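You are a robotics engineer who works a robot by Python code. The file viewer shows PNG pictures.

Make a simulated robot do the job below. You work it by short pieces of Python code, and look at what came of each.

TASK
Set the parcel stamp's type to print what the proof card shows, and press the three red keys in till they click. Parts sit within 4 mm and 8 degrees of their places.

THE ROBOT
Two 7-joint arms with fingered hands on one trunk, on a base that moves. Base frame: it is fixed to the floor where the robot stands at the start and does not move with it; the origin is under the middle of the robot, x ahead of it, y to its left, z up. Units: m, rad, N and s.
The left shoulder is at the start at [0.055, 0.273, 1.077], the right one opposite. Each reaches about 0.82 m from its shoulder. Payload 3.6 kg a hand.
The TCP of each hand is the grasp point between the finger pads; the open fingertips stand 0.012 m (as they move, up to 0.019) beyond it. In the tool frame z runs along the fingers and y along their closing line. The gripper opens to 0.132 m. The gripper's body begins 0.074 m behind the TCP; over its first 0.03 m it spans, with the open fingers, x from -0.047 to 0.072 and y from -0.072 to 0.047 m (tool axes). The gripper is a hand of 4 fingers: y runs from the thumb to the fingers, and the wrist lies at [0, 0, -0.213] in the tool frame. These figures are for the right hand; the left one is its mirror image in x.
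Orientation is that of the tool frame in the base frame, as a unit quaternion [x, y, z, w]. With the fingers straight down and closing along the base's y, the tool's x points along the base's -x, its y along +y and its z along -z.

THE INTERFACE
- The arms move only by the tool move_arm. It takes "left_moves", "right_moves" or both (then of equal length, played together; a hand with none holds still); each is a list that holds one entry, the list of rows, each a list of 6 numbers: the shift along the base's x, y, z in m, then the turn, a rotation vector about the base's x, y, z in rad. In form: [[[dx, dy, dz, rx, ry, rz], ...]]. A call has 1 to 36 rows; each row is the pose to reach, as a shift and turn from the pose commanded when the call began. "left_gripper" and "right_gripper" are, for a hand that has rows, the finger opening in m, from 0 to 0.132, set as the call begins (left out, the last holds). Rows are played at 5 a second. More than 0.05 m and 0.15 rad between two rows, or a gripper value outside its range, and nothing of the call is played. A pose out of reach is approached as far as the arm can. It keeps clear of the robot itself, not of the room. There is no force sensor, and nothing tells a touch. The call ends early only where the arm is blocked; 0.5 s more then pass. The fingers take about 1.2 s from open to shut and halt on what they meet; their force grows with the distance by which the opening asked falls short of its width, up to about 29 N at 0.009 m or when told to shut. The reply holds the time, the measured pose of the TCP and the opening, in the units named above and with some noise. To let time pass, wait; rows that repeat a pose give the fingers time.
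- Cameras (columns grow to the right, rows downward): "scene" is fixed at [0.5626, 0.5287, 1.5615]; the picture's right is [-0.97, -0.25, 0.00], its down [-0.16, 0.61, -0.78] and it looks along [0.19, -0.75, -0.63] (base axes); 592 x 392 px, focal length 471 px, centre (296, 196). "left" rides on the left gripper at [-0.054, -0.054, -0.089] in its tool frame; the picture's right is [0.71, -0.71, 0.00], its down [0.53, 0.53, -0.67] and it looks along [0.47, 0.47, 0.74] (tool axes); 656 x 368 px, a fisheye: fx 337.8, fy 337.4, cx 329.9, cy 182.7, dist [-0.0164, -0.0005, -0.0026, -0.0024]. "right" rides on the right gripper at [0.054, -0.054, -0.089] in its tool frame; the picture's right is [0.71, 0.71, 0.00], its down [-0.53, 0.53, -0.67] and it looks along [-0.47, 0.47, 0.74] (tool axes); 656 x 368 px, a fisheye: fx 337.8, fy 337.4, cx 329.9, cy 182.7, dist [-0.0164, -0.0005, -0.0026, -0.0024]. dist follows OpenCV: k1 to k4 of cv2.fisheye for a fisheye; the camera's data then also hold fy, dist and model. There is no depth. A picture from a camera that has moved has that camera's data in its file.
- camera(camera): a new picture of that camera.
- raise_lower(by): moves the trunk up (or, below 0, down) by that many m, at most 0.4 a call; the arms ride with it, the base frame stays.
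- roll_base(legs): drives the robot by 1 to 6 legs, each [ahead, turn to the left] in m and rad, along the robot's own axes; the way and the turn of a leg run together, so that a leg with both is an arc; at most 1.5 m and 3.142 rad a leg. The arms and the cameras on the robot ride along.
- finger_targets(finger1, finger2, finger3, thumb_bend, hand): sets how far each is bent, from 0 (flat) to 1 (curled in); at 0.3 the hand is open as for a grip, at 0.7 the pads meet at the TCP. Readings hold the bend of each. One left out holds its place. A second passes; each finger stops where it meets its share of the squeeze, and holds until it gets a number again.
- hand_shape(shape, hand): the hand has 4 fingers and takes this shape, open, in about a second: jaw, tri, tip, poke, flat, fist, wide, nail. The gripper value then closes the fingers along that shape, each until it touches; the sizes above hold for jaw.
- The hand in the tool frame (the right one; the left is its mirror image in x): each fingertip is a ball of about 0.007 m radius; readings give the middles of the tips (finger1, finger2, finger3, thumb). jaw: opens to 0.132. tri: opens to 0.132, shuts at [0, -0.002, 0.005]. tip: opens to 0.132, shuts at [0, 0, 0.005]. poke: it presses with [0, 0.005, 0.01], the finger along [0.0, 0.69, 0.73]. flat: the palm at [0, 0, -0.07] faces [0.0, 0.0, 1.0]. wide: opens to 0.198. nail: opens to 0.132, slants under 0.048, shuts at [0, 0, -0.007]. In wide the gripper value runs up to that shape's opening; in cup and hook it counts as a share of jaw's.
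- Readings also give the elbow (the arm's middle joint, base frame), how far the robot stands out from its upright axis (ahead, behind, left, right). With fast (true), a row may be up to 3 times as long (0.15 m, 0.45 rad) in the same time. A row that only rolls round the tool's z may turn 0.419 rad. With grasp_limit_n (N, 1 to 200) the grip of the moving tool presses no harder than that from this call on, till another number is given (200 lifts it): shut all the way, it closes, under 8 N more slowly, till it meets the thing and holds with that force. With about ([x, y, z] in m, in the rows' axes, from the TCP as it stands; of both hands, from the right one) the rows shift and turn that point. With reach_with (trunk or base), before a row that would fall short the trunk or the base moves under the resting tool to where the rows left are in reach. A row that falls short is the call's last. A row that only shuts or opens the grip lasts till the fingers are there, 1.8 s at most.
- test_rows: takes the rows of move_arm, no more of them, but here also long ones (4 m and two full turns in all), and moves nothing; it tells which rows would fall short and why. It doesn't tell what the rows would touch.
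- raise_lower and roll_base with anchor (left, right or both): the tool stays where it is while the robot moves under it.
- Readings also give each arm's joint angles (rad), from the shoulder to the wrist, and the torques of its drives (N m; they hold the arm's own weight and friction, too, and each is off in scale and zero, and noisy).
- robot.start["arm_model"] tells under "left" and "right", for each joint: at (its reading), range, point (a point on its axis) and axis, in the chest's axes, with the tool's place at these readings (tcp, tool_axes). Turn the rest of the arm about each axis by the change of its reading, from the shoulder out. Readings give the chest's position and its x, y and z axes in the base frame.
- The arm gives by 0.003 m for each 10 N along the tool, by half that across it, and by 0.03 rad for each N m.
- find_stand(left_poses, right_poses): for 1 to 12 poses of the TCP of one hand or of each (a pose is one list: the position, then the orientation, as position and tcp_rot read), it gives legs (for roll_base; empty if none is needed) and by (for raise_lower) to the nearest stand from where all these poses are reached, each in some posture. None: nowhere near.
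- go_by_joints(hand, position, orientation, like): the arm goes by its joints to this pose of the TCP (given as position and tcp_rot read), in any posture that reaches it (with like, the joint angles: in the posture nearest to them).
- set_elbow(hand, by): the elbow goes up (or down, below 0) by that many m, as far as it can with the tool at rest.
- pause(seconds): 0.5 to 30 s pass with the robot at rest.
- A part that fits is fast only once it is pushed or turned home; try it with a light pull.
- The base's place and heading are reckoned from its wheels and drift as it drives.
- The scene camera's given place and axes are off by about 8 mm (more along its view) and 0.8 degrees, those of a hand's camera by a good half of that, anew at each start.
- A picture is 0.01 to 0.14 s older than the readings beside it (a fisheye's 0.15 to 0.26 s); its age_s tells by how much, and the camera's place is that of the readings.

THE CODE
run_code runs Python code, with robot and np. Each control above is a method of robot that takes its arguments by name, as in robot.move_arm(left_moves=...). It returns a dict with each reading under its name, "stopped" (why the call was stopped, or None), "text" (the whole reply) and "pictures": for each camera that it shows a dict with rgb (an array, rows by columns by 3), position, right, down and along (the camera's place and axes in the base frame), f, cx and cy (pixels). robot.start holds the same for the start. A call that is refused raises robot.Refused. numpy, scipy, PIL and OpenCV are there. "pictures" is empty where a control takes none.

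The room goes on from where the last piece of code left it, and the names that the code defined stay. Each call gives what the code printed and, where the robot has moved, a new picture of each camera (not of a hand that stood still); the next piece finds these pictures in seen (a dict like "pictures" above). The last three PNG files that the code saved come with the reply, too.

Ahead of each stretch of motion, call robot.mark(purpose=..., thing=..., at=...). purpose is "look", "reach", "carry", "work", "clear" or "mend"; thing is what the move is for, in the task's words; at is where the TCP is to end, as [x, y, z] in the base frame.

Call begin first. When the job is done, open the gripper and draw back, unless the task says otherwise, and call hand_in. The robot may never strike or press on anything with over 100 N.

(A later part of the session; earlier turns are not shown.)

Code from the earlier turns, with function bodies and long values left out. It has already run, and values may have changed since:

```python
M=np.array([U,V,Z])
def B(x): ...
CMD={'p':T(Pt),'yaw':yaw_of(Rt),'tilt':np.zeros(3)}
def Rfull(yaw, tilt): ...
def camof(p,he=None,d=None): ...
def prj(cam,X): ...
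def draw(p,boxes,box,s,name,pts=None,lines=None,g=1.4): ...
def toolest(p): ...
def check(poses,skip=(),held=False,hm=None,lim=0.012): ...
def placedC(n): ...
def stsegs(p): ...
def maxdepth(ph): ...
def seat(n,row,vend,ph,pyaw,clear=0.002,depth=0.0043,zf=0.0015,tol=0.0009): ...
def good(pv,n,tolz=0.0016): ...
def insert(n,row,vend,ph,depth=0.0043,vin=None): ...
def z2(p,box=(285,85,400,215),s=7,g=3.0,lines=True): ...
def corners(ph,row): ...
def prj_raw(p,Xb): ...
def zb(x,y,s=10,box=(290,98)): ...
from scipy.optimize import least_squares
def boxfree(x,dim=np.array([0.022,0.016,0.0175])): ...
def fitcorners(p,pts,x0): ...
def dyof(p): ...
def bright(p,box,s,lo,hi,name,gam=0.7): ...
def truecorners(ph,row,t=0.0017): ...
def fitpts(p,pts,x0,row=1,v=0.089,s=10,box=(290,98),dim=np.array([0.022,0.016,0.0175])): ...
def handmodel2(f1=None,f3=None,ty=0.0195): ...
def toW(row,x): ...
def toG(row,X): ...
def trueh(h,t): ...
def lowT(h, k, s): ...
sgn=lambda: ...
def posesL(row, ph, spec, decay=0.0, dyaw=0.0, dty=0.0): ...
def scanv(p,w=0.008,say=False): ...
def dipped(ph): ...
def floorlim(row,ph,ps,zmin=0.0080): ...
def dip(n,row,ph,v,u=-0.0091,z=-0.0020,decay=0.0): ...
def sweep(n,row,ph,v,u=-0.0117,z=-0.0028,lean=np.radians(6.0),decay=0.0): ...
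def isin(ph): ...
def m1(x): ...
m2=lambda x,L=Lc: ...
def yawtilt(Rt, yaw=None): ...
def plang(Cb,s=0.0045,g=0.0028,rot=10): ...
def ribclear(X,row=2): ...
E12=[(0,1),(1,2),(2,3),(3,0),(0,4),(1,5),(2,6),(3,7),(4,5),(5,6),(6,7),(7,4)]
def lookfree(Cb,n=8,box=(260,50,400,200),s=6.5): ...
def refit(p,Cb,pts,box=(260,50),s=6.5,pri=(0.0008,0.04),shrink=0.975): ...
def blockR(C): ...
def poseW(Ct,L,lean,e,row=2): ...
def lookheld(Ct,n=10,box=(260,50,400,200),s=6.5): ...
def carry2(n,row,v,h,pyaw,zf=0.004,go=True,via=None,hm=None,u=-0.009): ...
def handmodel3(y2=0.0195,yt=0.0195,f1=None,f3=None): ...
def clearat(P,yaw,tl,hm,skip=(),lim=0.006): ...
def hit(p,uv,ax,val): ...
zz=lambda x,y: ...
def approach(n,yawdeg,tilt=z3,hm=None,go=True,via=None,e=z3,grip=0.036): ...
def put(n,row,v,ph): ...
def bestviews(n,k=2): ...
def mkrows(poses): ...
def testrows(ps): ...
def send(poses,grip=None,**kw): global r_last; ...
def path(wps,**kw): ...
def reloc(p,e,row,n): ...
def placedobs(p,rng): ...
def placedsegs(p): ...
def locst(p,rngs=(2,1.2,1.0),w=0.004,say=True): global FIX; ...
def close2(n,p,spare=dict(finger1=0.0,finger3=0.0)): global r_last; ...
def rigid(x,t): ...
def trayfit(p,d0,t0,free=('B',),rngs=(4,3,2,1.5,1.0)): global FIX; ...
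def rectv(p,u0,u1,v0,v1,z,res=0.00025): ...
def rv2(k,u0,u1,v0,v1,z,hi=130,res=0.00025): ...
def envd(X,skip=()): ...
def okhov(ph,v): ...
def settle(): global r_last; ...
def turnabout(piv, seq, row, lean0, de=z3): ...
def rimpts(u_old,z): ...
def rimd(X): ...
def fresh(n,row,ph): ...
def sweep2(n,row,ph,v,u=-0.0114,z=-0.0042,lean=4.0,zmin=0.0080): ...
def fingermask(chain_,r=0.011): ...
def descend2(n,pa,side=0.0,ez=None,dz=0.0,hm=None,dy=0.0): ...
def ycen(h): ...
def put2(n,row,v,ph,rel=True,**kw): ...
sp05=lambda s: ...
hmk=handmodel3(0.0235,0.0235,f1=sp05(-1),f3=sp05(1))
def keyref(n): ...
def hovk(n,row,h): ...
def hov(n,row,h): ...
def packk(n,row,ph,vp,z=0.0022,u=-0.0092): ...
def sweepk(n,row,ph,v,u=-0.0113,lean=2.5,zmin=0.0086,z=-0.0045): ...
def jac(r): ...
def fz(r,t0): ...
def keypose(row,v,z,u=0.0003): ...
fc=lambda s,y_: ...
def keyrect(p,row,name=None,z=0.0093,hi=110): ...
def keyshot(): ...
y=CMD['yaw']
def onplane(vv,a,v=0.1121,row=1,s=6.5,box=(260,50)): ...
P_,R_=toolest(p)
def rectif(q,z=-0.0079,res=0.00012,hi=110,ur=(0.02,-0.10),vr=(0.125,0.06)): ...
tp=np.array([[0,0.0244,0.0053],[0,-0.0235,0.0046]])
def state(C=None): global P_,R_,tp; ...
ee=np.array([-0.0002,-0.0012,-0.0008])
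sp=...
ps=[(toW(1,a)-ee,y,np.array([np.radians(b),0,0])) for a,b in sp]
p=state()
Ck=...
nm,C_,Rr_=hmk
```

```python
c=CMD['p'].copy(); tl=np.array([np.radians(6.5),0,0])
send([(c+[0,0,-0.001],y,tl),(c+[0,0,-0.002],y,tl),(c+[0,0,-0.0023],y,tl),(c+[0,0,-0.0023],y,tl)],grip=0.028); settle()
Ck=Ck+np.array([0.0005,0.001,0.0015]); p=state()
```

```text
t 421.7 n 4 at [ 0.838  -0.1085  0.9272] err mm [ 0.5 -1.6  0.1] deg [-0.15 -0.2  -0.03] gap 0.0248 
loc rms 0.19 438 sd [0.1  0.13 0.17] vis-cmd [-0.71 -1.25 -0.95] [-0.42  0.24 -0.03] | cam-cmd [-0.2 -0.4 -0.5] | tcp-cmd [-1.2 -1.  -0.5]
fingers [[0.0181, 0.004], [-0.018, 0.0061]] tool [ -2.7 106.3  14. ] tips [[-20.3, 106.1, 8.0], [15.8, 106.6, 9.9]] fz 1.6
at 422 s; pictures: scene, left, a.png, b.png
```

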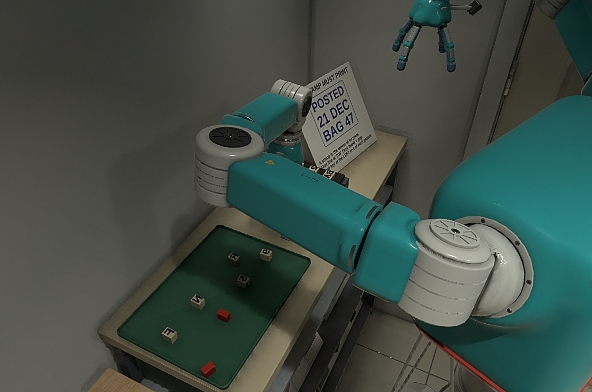

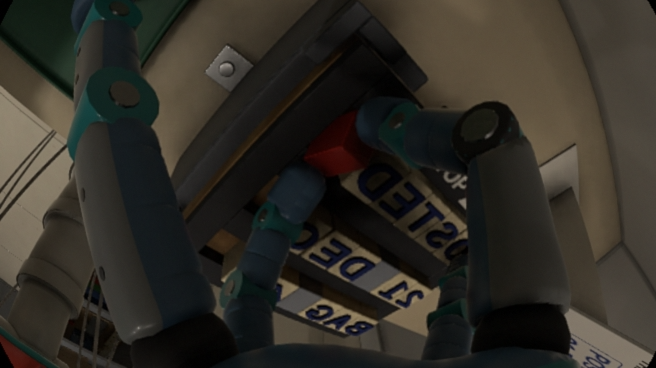

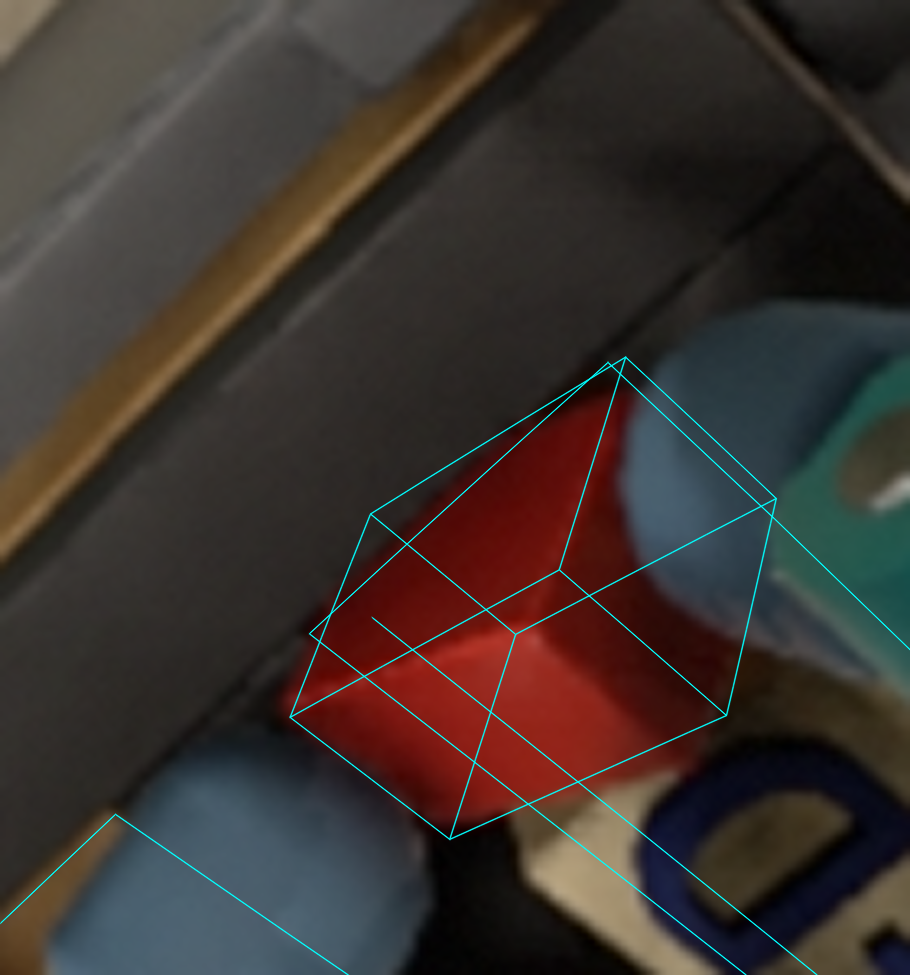

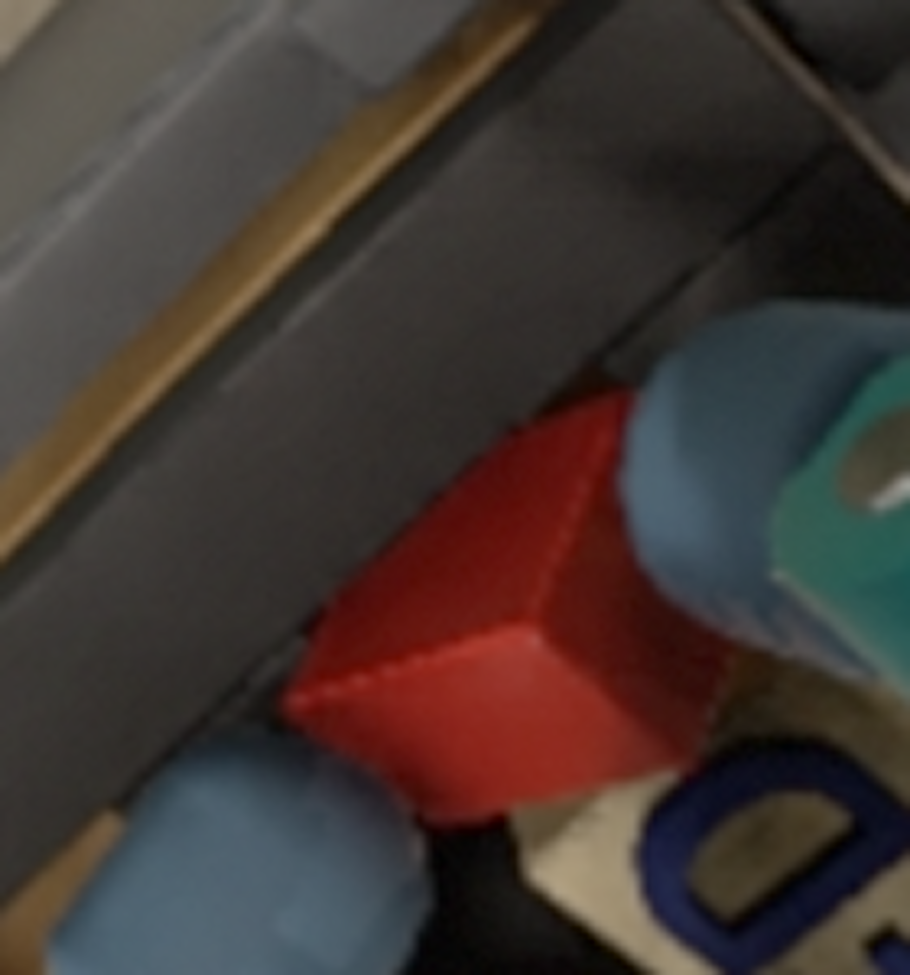

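```python
Ck=fitpts(p,{0:(440,830),1:(279,702),2:(533,622),3:(694,768),6:(628,386)},[0,0,-0.005,0,-0.55,0],row=1,v=0.1057,s=6.5,box=(260,50),dim=np.array([0.0213,0.0122,0.016]))
for a in [(279,702),(533,622),(628,386)]: print(a,onplane(p,a),onplane(p,a,0.1116))
def rayof(q,a,s=6.5,box=(260,50)):
    cam=camof(q); oo=zb(*a,s=s,box=box)
    g=least_squares(lambda x:prj(cam,(cam[0]+cam[1]@np.array([x[0],x[1],1.0])*0.1)[None])[0]-oo,[0.,0.]); d=cam[1]@np.array([g.x[0],g.x[1],1.0]); return cam[0],d/np.linalg.norm(d)
def ballfit(q,pts,y0,r=None):
    Pq,Rq=toolest(q); rs=[rayof(q,a) for a in pts]
    def res(x):
        c_=Pq+Rq@np.array([0,x[0],x[1]])*1e-3; return [np.linalg.norm(np.cross(c_-o,d))*1e3-(r or x[2]) for o,d in rs]+[1e-3*(x[2]-7)]
    f=least_squares(res,[y0,5,7.]); print('tool y,z,r',np.round(f.x,2),'groove',np.round(toG(1,Pq+Rq@np.array([0,f.x[0],f.x[1]])*1e-3)*1e3,1),'res',np.round(f.fun,2))
thp=[(700,322),(660,352),(633,400),(621,450),(620,490),(632,545),(660,590),(700,622)]
f2p=[(165,768),(200,742),(250,730),(300,738),(350,762),(400,808),(428,860)]
ballfit(p,thp,-18); ballfit(p,f2p,18); ballfit(p,thp,-18,7); ballfit(p,f2p,18,7)
```

```text
[ 3.48 -0.42 -2.87] [ -1.5821 -35.324    0.179 ] [-0.62 -0.43  0.36  0.84 -0.5   0.16  0.06 -0.46  0.7  -0.11]
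[[-14.5  99.4   4.2]
 [-14.4 111.6   3.9]
 [  2.9 111.9  16.2]
 [  2.9  99.7  16.5]
 [ -5.2  99.1  -8.9]
 [ -5.2 111.2  -9.2]
 [ 12.2 111.5   3.1]
 [ 12.2  99.3   3.4]]
tool [ -2.71 106.34  13.95]
tips [[-20.3 106.1   8. ]
 [ 15.8 106.6   9.9]]
(279, 702) [-14.2   4.1] [-14.7   3. ]
(533, 622) [ 3.3 16.7] [ 2.9 15.7]
(628, 386) [12.2  4.1] [12.  3.]
tool y,z,r [-19.09   3.72   8.93] groove [ 16.7 106.3  12.3] res [-0.05  0.12 -0.01 -0.09 -0.05  0.07  0.08 -0.07  0.  ]
tool y,z,r [19.71  2.09  9.49] groove [-22.1 106.3   9.7] res [-0.2   0.15  0.21 -0.01 -0.18 -0.1   0.13  0.  ]
tool y,z,r [-16.23   6.83   7.  ] groove [ 14.2 106.3   8.9] res [ 1.08  0.6  -0.1  -0.46 -0.45 -0.06  0.45  0.96  0.  ]
tool y,z,r [18.35  5.42  7.  ] groove [-20.4 106.3   6.6] res [ 1.08  0.69  0.06 -0.52 -0.63  0.17  1.35  0.  ]
at 422 s; pictures: none, as the robot has not moved
```

```python
ee=np.array([-0.0003,-0.0012,-0.0009]); tl=np.array([np.radians(-0.8),0,0]); tp=np.array([[0,0.0241,0.0052],[0,-0.0232,0.0051]])
sp=[([-0.0024,0.1064,0.0155],5),([-0.0020,0.1064,0.0152],1.5),([-0.0032,0.1064,0.0140],-1.5),([-0.0056,0.1064,0.0135],-2),([-0.0072,0.1064,0.0134],-2),([-0.0076,0.1064,0.0134],-2),([-0.0060,0.1064,0.0134],-1.6),([-0.0038,0.1064,0.0133],-1),([-0.0030,0.1064,0.0132],-0.8),([-0.0030,0.1064,0.0132],-0.8)]
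ps=[(toW(1,a)-ee,y,np.array([np.radians(b),0,0])) for a,b in sp]
for P1,y1,t1 in ps: print(np.round(toG(1,tp@(M@Rfull(y1,t1)).T+P1+ee)*1e3,1).tolist())
send(ps,grip=0.034); settle(); p=state()
```

```text
[[-26.0, 106.4, 8.2], [21.2, 106.4, 12.4]]
[[-26.0, 106.4, 9.4], [21.3, 106.4, 10.7]]
[[-27.4, 106.4, 9.4], [19.9, 106.4, 8.3]]
[[-29.9, 106.4, 9.1], [17.4, 106.4, 7.6]]
[[-31.5, 106.4, 9.0], [15.8, 106.4, 7.5]]
[[-31.9, 106.4, 9.0], [15.4, 106.4, 7.5]]
[[-30.2, 106.4, 8.9], [17.0, 106.4, 7.7]]
[[-28.0, 106.4, 8.5], [19.3, 106.4, 7.8]]
[[-27.2, 106.4, 8.3], [20.1, 106.4, 7.8]]
[[-27.2, 106.4, 8.3], [20.1, 106.4, 7.8]]
t 424.4 n 10 at [ 0.8362 -0.1086  0.9259] err mm [-0.6 -1.7 -0.4] deg [-0.17  0.08  0.01] gap 0.0327 
loc rms 0.19 449 sd [0.11 0.13 0.15] vis-cmd [-0.3  -1.58 -0.99] [-0.23  0.48  0.06] | cam-cmd [ 0.3 -1.5 -0.6] | tcp-cmd [-0.7 -1.9 -0.2]
fingers [[0.0229, 0.0055], [-0.023, 0.0048]] tool [ -3.  106.   13.1] tips [[-26.0, 105.7, 8.1], [19.9, 105.9, 7.8]] fz -0.3
at 425 s; pictures: scene, left, a.png, b.png
```

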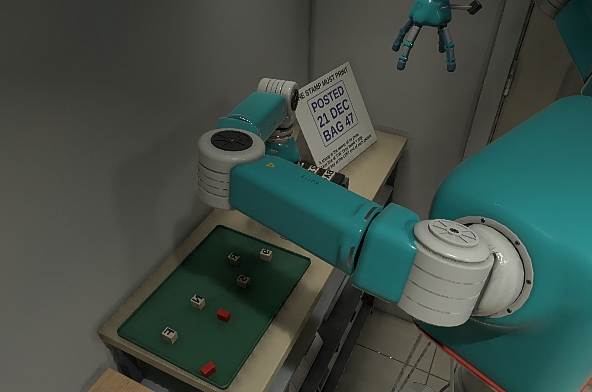

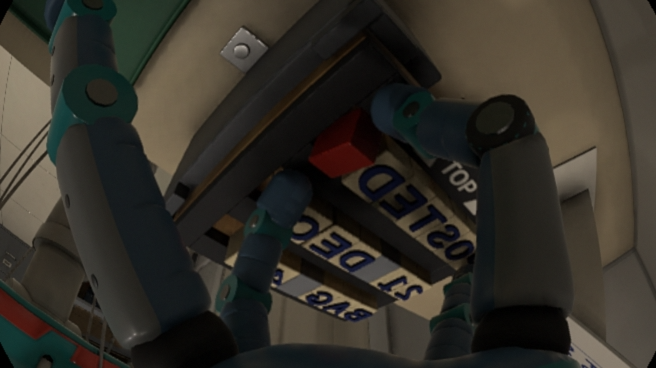

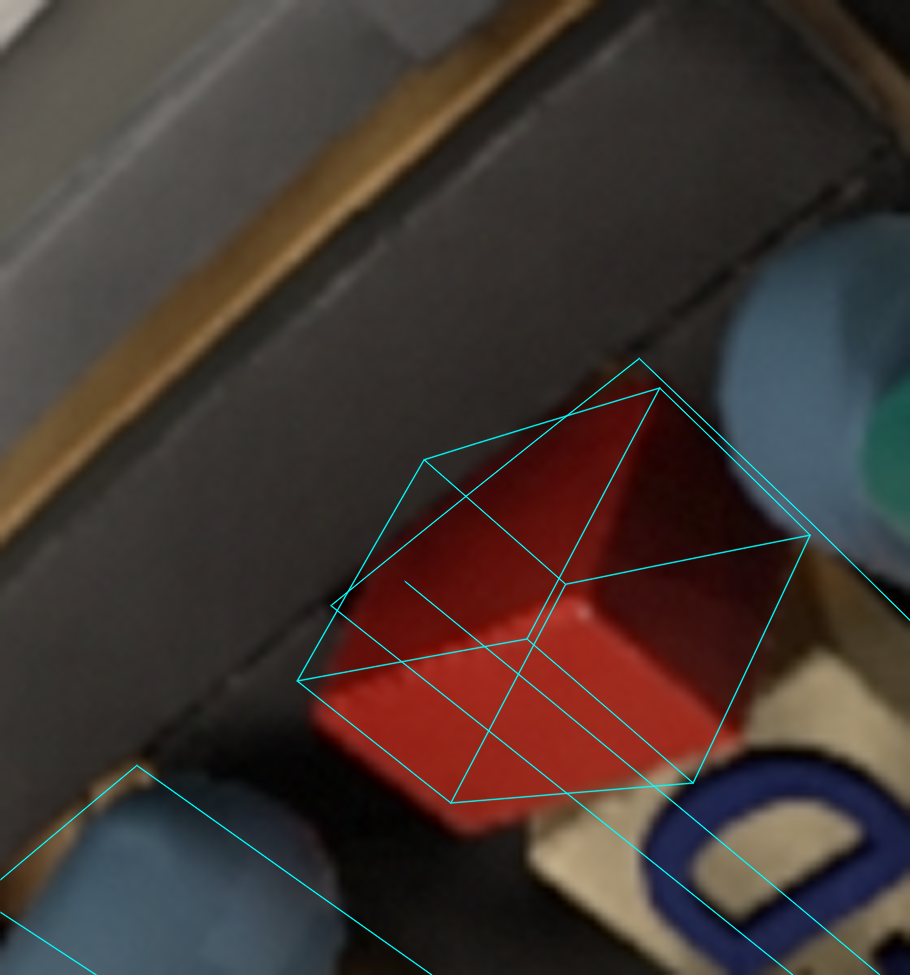

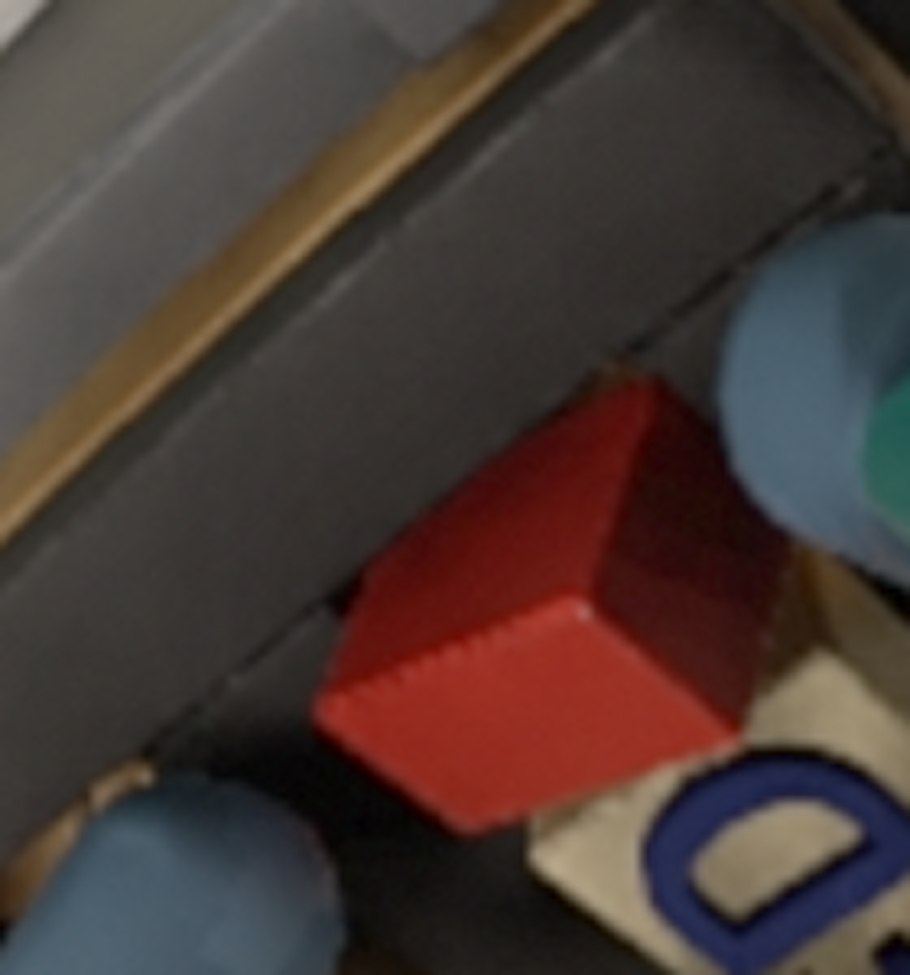

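```python
Ck=fitpts(p,{0:(468,838),1:(311,714),2:(583,593),3:(745,738),6:(656,374)},[0,0,-0.005,0,-0.40,0],row=1,v=0.1057,s=6.5,box=(260,50),dim=np.array([0.0213,0.0122,0.016]))
for a in [(311,714),(583,593),(656,374)]: print(a,onplane(p,a),onplane(p,a,0.1111),onplane(p,a,0.1105))
ballfit(p,[(850,220),(790,248),(745,300),(722,370),(725,430),(750,490),(800,540),(860,572)],-22)
ballfit(p,[(90,822),(130,788),(190,773),(250,785),(300,820),(335,870),(345,920)],22)
```

```text
[ 1.17 -1.94 -5.23] [ -1.7258 -21.0997   0.0726] [-0.22 -0.07  0.23  0.31  0.01  0.04 -0.22 -0.08  0.21 -0.21]
[[-14.5  98.    6. ]
 [-14.5 110.2   5.7]
 [  5.4 110.4  13.3]
 [  5.3  98.2  13.7]
 [ -8.8  97.6  -8.9]
 [ -8.8 109.8  -9.2]
 [ 11.1 110.   -1.6]
 [ 11.1  97.8  -1.2]]
tool [ -3.   106.01  13.11]
tips [[-26.  105.7   8.1]
 [ 19.9 105.9   7.8]]
(311, 714) [-12.4   8.9] [-13.6   7. ] [-14.4   5.8]
(583, 593) [ 6.7 16.3] [ 5.9 14.6] [ 5.4 13.5]
(656, 374) [12.5  2.9] [11.8  0.8] [11.4 -0.4]
tool y,z,r [-25.7    3.77   8.86] groove [ 22.6 106.    8.8] res [-0.05  0.05  0.02  0.    0.01 -0.   -0.1   0.08  0.  ]
tool y,z,r [25.63  4.88  8.63] groove [-28.7 106.    8.8] res [-0.11  0.1   0.09 -0.03 -0.12  0.02  0.05  0.  ]
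at 425 s; pictures: none, as the robot has not moved
```

```python
Ck=Ck+np.array([0.0004,0.0005,0.0008])
r_last=robot.finger_targets(hand='left',finger2=0.651,thumb_bend=0.655); p=state()
```

```text
loc rms 0.2 442 sd [0.11 0.12 0.15] vis-cmd [ 0.9  -1.55 -0.5 ] [-0.34  0.37  0.11] | cam-cmd [ 1.4 -0.9  0.5] | tcp-cmd [ 1.9 -1.4  0.4]
fingers [[0.0173, 0.0061], [-0.0153, 0.0064]] tool [ -1.8 106.   13.6] tips [[-19.2, 105.9, 7.9], [13.4, 106.2, 6.9]] fz 3.4
at 426 s; pictures: scene, left, a.png, b.png
```

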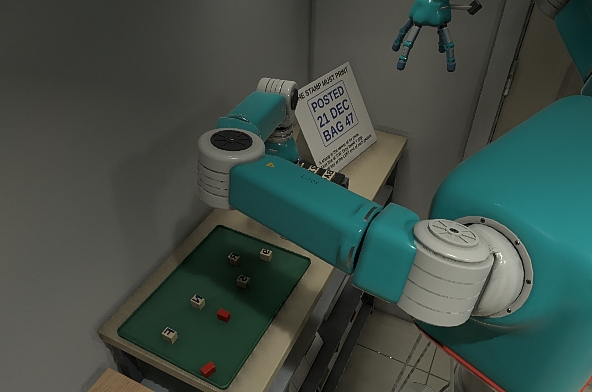

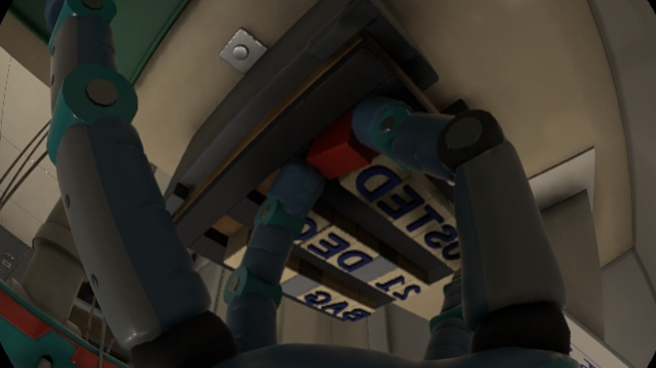

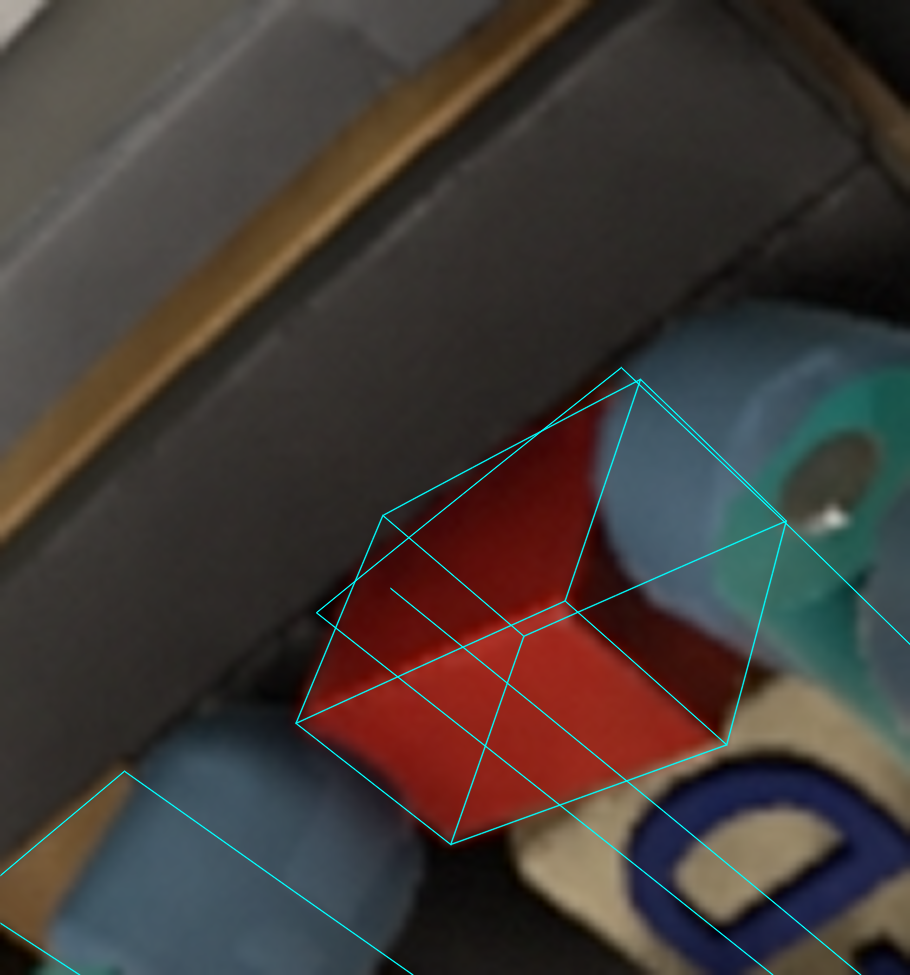

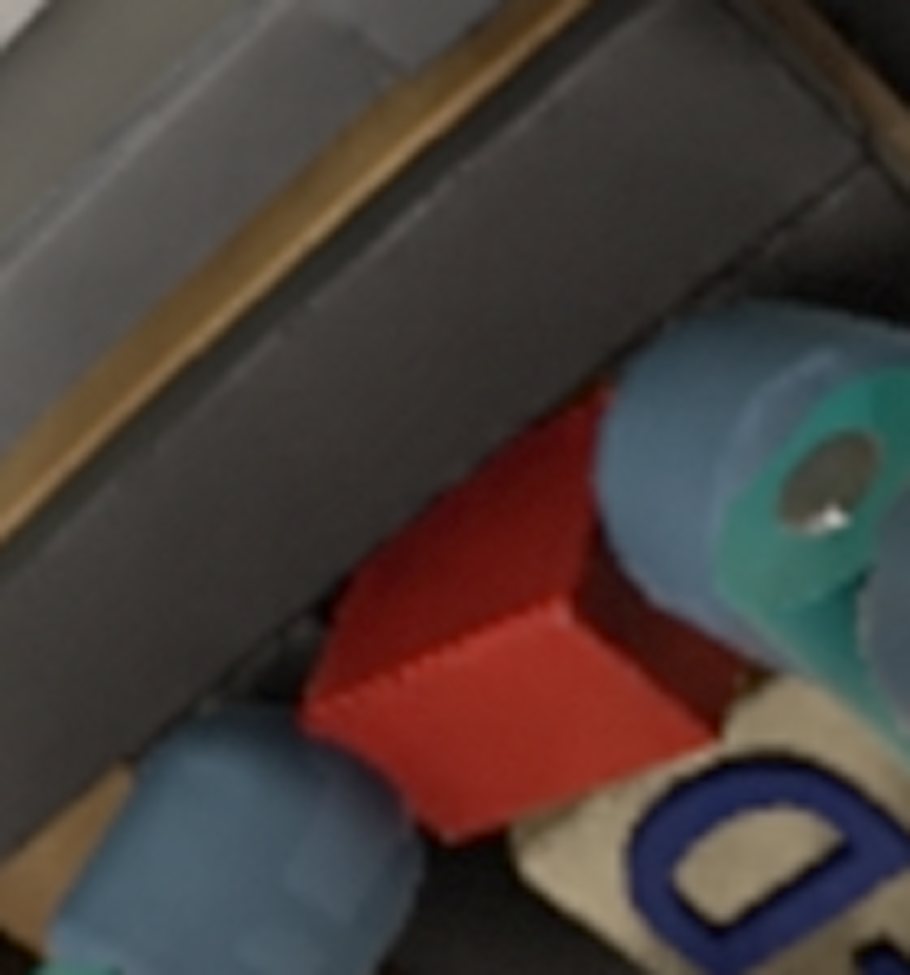

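```python
p_grip=p; CkT=(Ck-P_)@R_    # key corners in the tool frame
c=CMD['p'].copy()
send([(c+[0.0004,0,0.0015],y,tl),(c+[0.0007,0,0.0035],y,tl),(c+[0.0008,0,0.006],y,tl),(c+[0.0008,0,0.007],y,tl)]); settle()
p=state(Ck+[0,0,0.006]); Ch=CkT@R_.T+P_
draw(p,[],(260,50,400,200),6.5,'a.png',None,[(Ch[a],Ch[b]) for a,b in E12]+stsegs(p),g=2.2)
```

```text
t 427.4 n 4 at [ 0.838  -0.1068  0.9329] err mm [ 0.4  0.1 -0.4] deg [-0.26  0.15 -0.08] gap 0.0827 
loc rms 0.19 435 sd [0.12 0.12 0.16] vis-cmd [-0.3  -0.83 -0.88] [-0.32  0.46  0.05] | cam-cmd [0.3 0.1 0.7] | tcp-cmd [ 0.4  0.3 -0.2]
fingers [[0.0166, 0.0057], [-0.0121, 0.0037]] tool [ -2.2 106.8  20.2] tips [[-18.9, 106.5, 14.9], [9.8, 106.9, 16.3]] fz -0.1
at 428 s; pictures: scene, left, b.png, a.png
```

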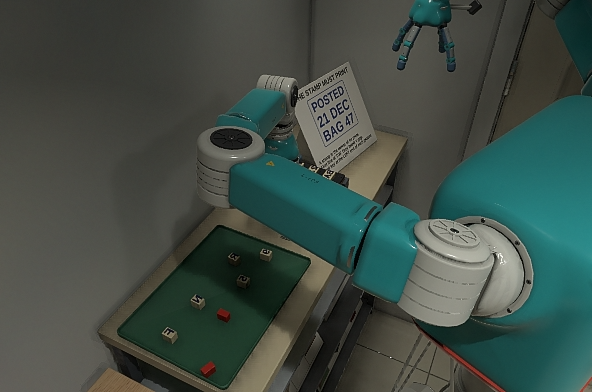

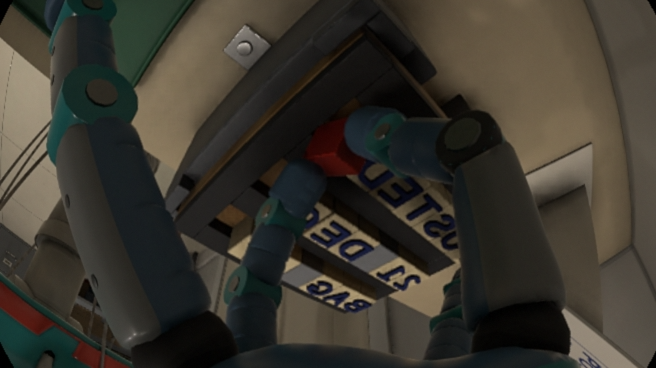

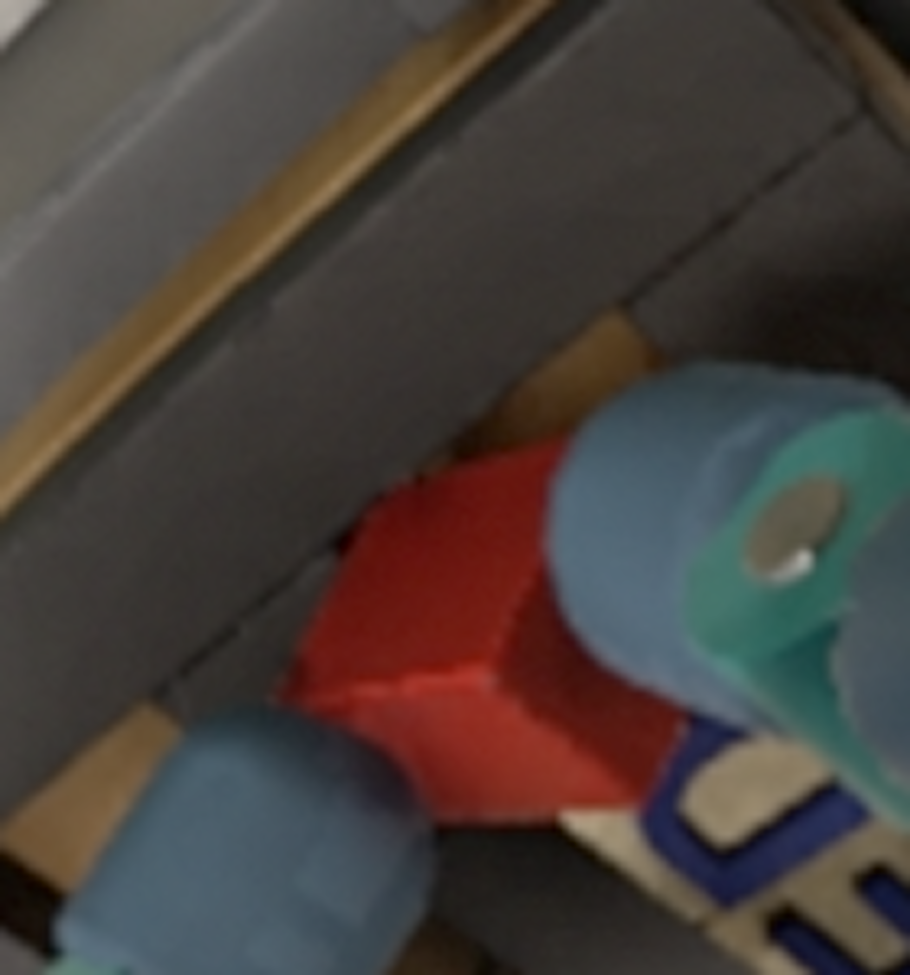

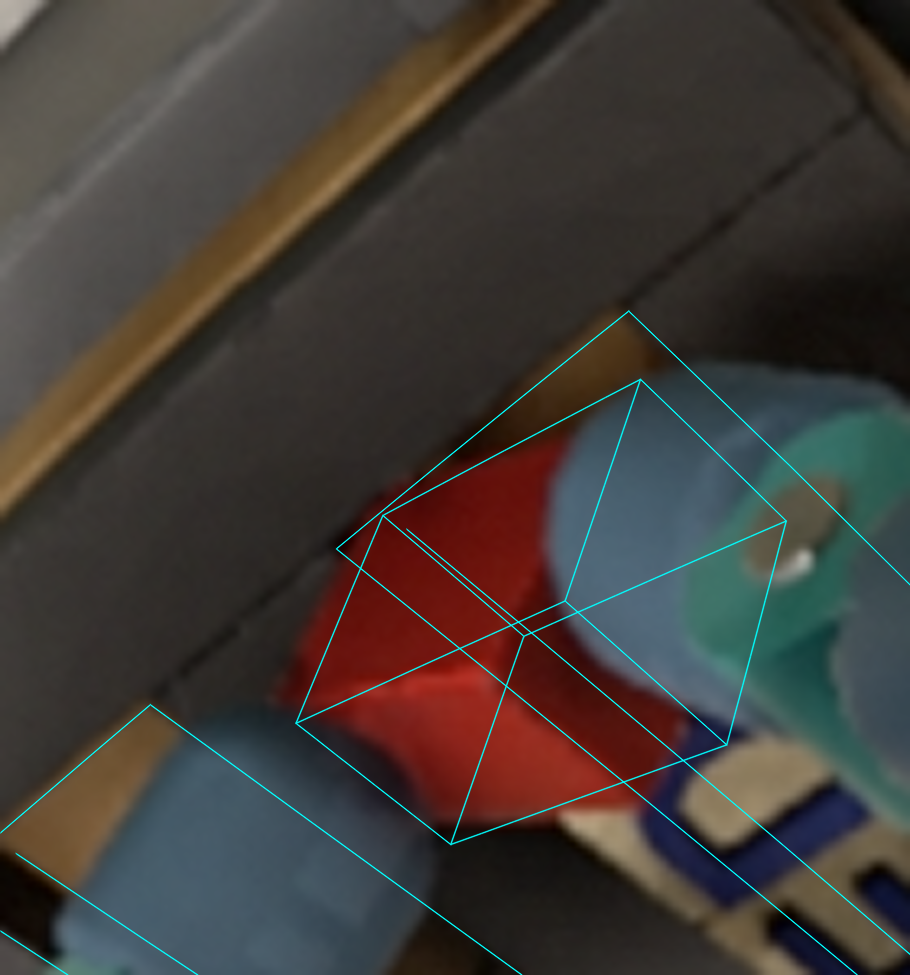

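```python
Ck=fitpts(p,{0:(432,826),1:(274,697),2:(488,668),3:(641,812),5:(385,488)},[0,0,0.002,0,-0.6,0],row=1,v=0.1057,s=6.5,box=(260,50),dim=np.array([0.0213,0.0122,0.016]))
ballfit(p,[(680,368),(620,392),(572,440),(548,510),(555,580),(590,645),(650,688)],-14)
ballfit(p,[(185,735),(215,712),(270,703),(330,720),(385,760),(425,815),(438,870)],18)
draw(p,[],(260,50,400,200),6.5,'a.png',None,[(Ck[a],Ck[b]) for a,b in E12]+stsegs(p),g=2.2)
```

```text
[ 0.35 -1.05  1.71] [ -1.2472 -35.8926   0.6674] [-1.52 -0.86 -0.38  1.29 -0.61  0.46  1.02 -0.94  1.49  0.05]
[[-17.6  98.6   8.6]
 [-17.7 110.8   8.3]
 [ -0.4 111.2  20.8]
 [ -0.4  99.   21.1]
 [ -8.2  98.3  -4.4]
 [ -8.3 110.5  -4.7]
 [  8.9 111.    7.8]
 [  9.   98.8   8.1]]
tool [ -2.2  106.76  20.22]
tips [[-18.9 106.5  14.9]
 [  9.8 106.9  16.3]]
tool y,z,r [-13.69   4.06   8.48] groove [ 11.4 106.8  15.9] res [-0.04  0.02  0.06 -0.01 -0.06  0.01  0.02  0.  ]
tool y,z,r [19.31  4.09  9.49] groove [-21.6 106.7  16.6] res [-0.27  0.21  0.24 -0.05 -0.22 -0.    0.1   0.  ]
at 428 s; pictures: a.png
```

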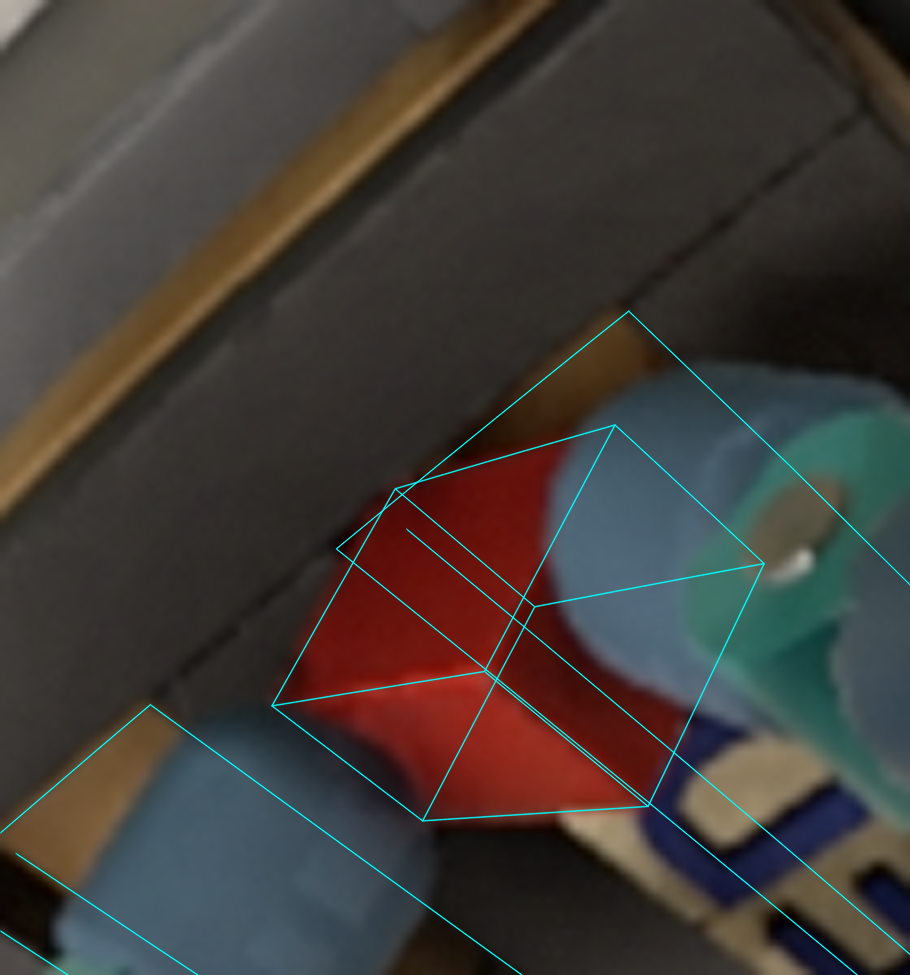

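```python
piv=toW(1,[-0.01155,0.1055,0]); Ck=Ck+np.array([0.0004,0.0003,0.0007]); CkT=(Ck-P_)@R_
ps=turnabout(piv,[([-0.0120,0.1054,0],34.5),([-0.0122,0.1053,0],31),([-0.0122,0.1052,-0.0001],28),([-0.0122,0.1052,-0.0001],27)],1,36)
e=P_-CMD['p']
for P1,y1,t1 in ps: print(np.round(toG(1,tp@(M@Rfull(y1,t1)).T+P1+e)*1e3,1).tolist(),np.round(np.degrees(t1),1))
send(ps); settle(); p=state(); Ch=CkT@R_.T+P_; print(np.round(toG(1,Ch)*1e3,1)[[1,2,5,6]])
draw(p,[],(260,50,400,200),6.5,'a.png',None,[(Ch[a],Ch[b]) for a,b in E12]+stsegs(p),g=2.2)
```

```text
[[-18.9, 106.5, 14.9], [9.8, 106.8, 15.8]] [-2.3  0.   0. ]
[[-18.2, 106.4, 15.3], [10.5, 106.7, 14.4]] [-5.8  0.   0. ]
[[-17.4, 106.3, 15.5], [11.3, 106.6, 13.1]] [-8.8  0.   0. ]
[[-17.1, 106.3, 15.6], [11.5, 106.6, 12.7]] [-9.8  0.   0. ]
t 428.9 n 4 at [ 0.8394 -0.1076  0.9309] err mm [-0.6 -0.4 -0.6] deg [-0.22 -0.12  0.14] gap 0.0827 
loc rms 0.21 373 sd [0.15 0.13 0.18] vis-cmd [-0.07 -1.24 -1.63] [-0.15  0.16  0.11] | cam-cmd [ 0.3 -0.5 -0.1] | tcp-cmd [-0.7 -0.3 -0.7]
fingers [[0.0166, 0.0057], [-0.0121, 0.0037]] tool [  0.4 106.1  17.7] tips [[-16.9, 105.8, 14.9], [11.7, 106.2, 11.9]] fz 2.4
[[-16.2 110.4   8.8]
 [  2.7 110.8  18.6]
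 [ -8.9 110.2  -5.4]
 [ 10.1 110.6   4.3]]
at 429 s; pictures: scene, left, b.png, a.png
```

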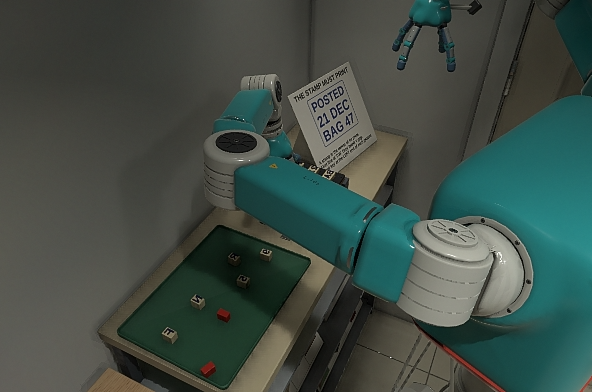

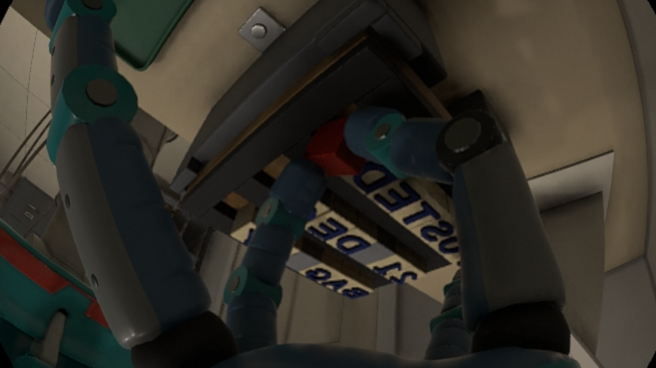

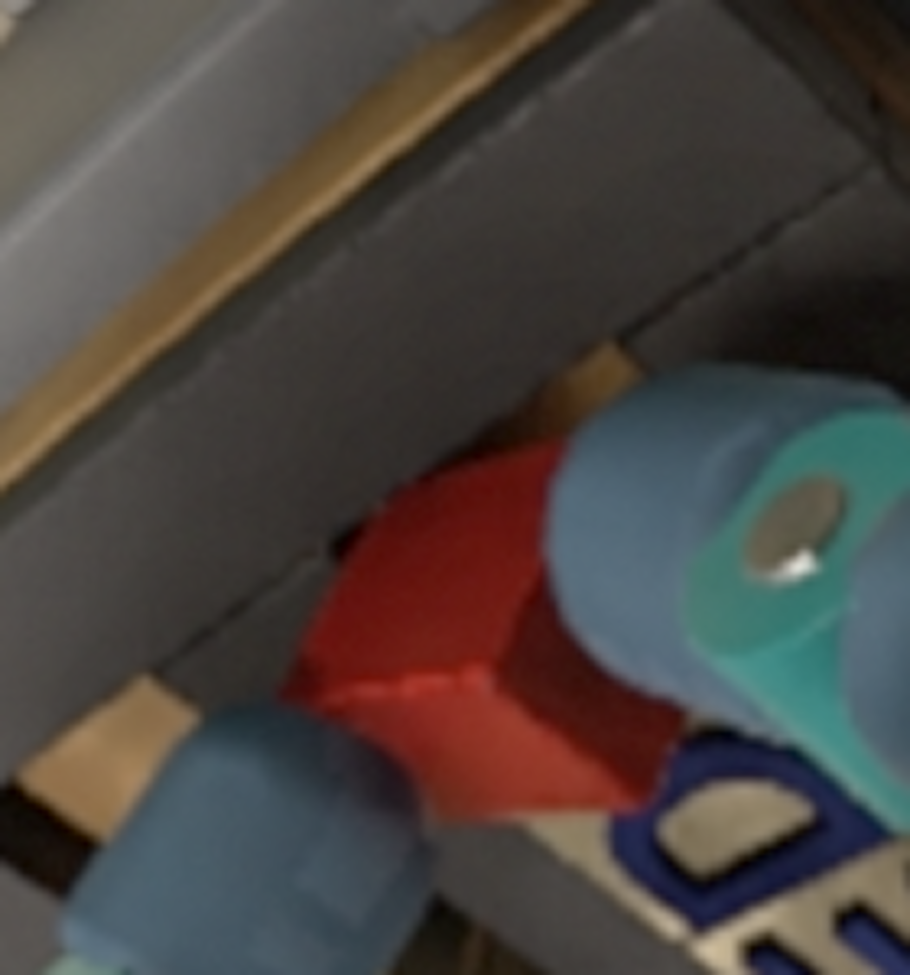

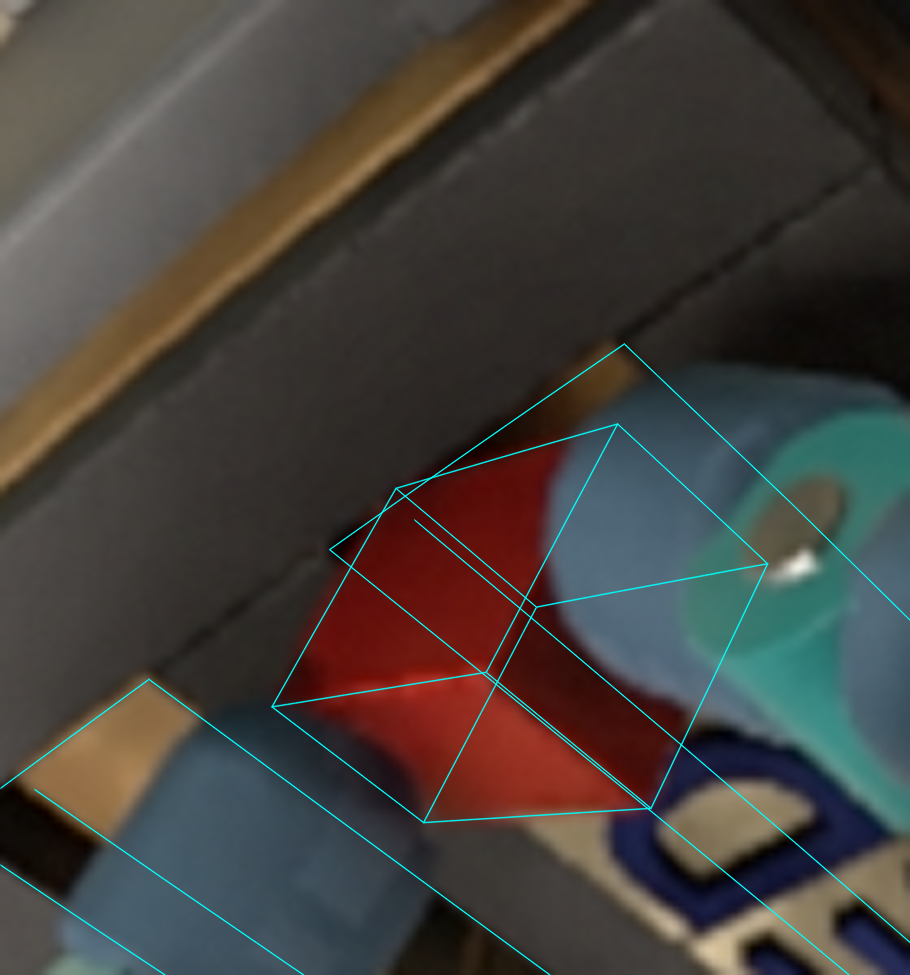

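```python
CkT=(Ch-P_)@R_; c=CMD['p'].copy(); tl=CMD['tilt'].copy()
sp=[(0.0004,0,0.002),(0.0007,0,0.0055),(0.0008,0.0008,0.009),(0.0008,0.004,0.0105),(0.0008,0.009,0.0105),(0.0008,0.0122,0.009),(0.0008,0.013,0.0072),(0.0008,0.013,0.0068)]
ps=[(c+a,y,tl) for a in sp]; check(ps,hm=hmk,lim=0.004)
robot.mark(purpose='mend',thing='red key',at=[float(x) for x in B(ps[-1][0])])
send(ps); settle(); p=state(Ch+sp[-1]); Ch=CkT@R_.T+P_; print(np.round(toG(1,Ch)*1e3,1)[[1,2,5,6]])
draw(p,[],(260,50,400,200),6.5,'a.png',None,[(Ch[a],Ch[b]) for a,b in E12]+stsegs(p),g=2.2)
```

```text
rows 8 near: {}
t 431.5 n 8 at [ 0.8404 -0.0958  0.9368] err mm [-0.4 -1.6 -1.5] deg [-0.22 -0.12  0.14] gap 0.0827 
loc rms 0.18 368 sd [0.16 0.19 0.21] vis-cmd [-1.04 -1.33 -3.  ] [-0.2   0.25  0.21] | cam-cmd [-0.8 -0.4 -1.1] | tcp-cmd [-0.4 -1.4 -1.6]
fingers [[0.0166, 0.0057], [-0.0121, 0.0037]] tool [  0.2 119.   23.1] tips [[-17.1, 118.7, 20.4], [11.5, 119.1, 17.3]] fz -0.0
[[-16.4 123.3  14.3]
 [  2.5 123.7  24. ]
 [ -9.1 123.1   0. ]
 [  9.8 123.5   9.7]]
at 432 s; pictures: scene, left, b.png, a.png
```

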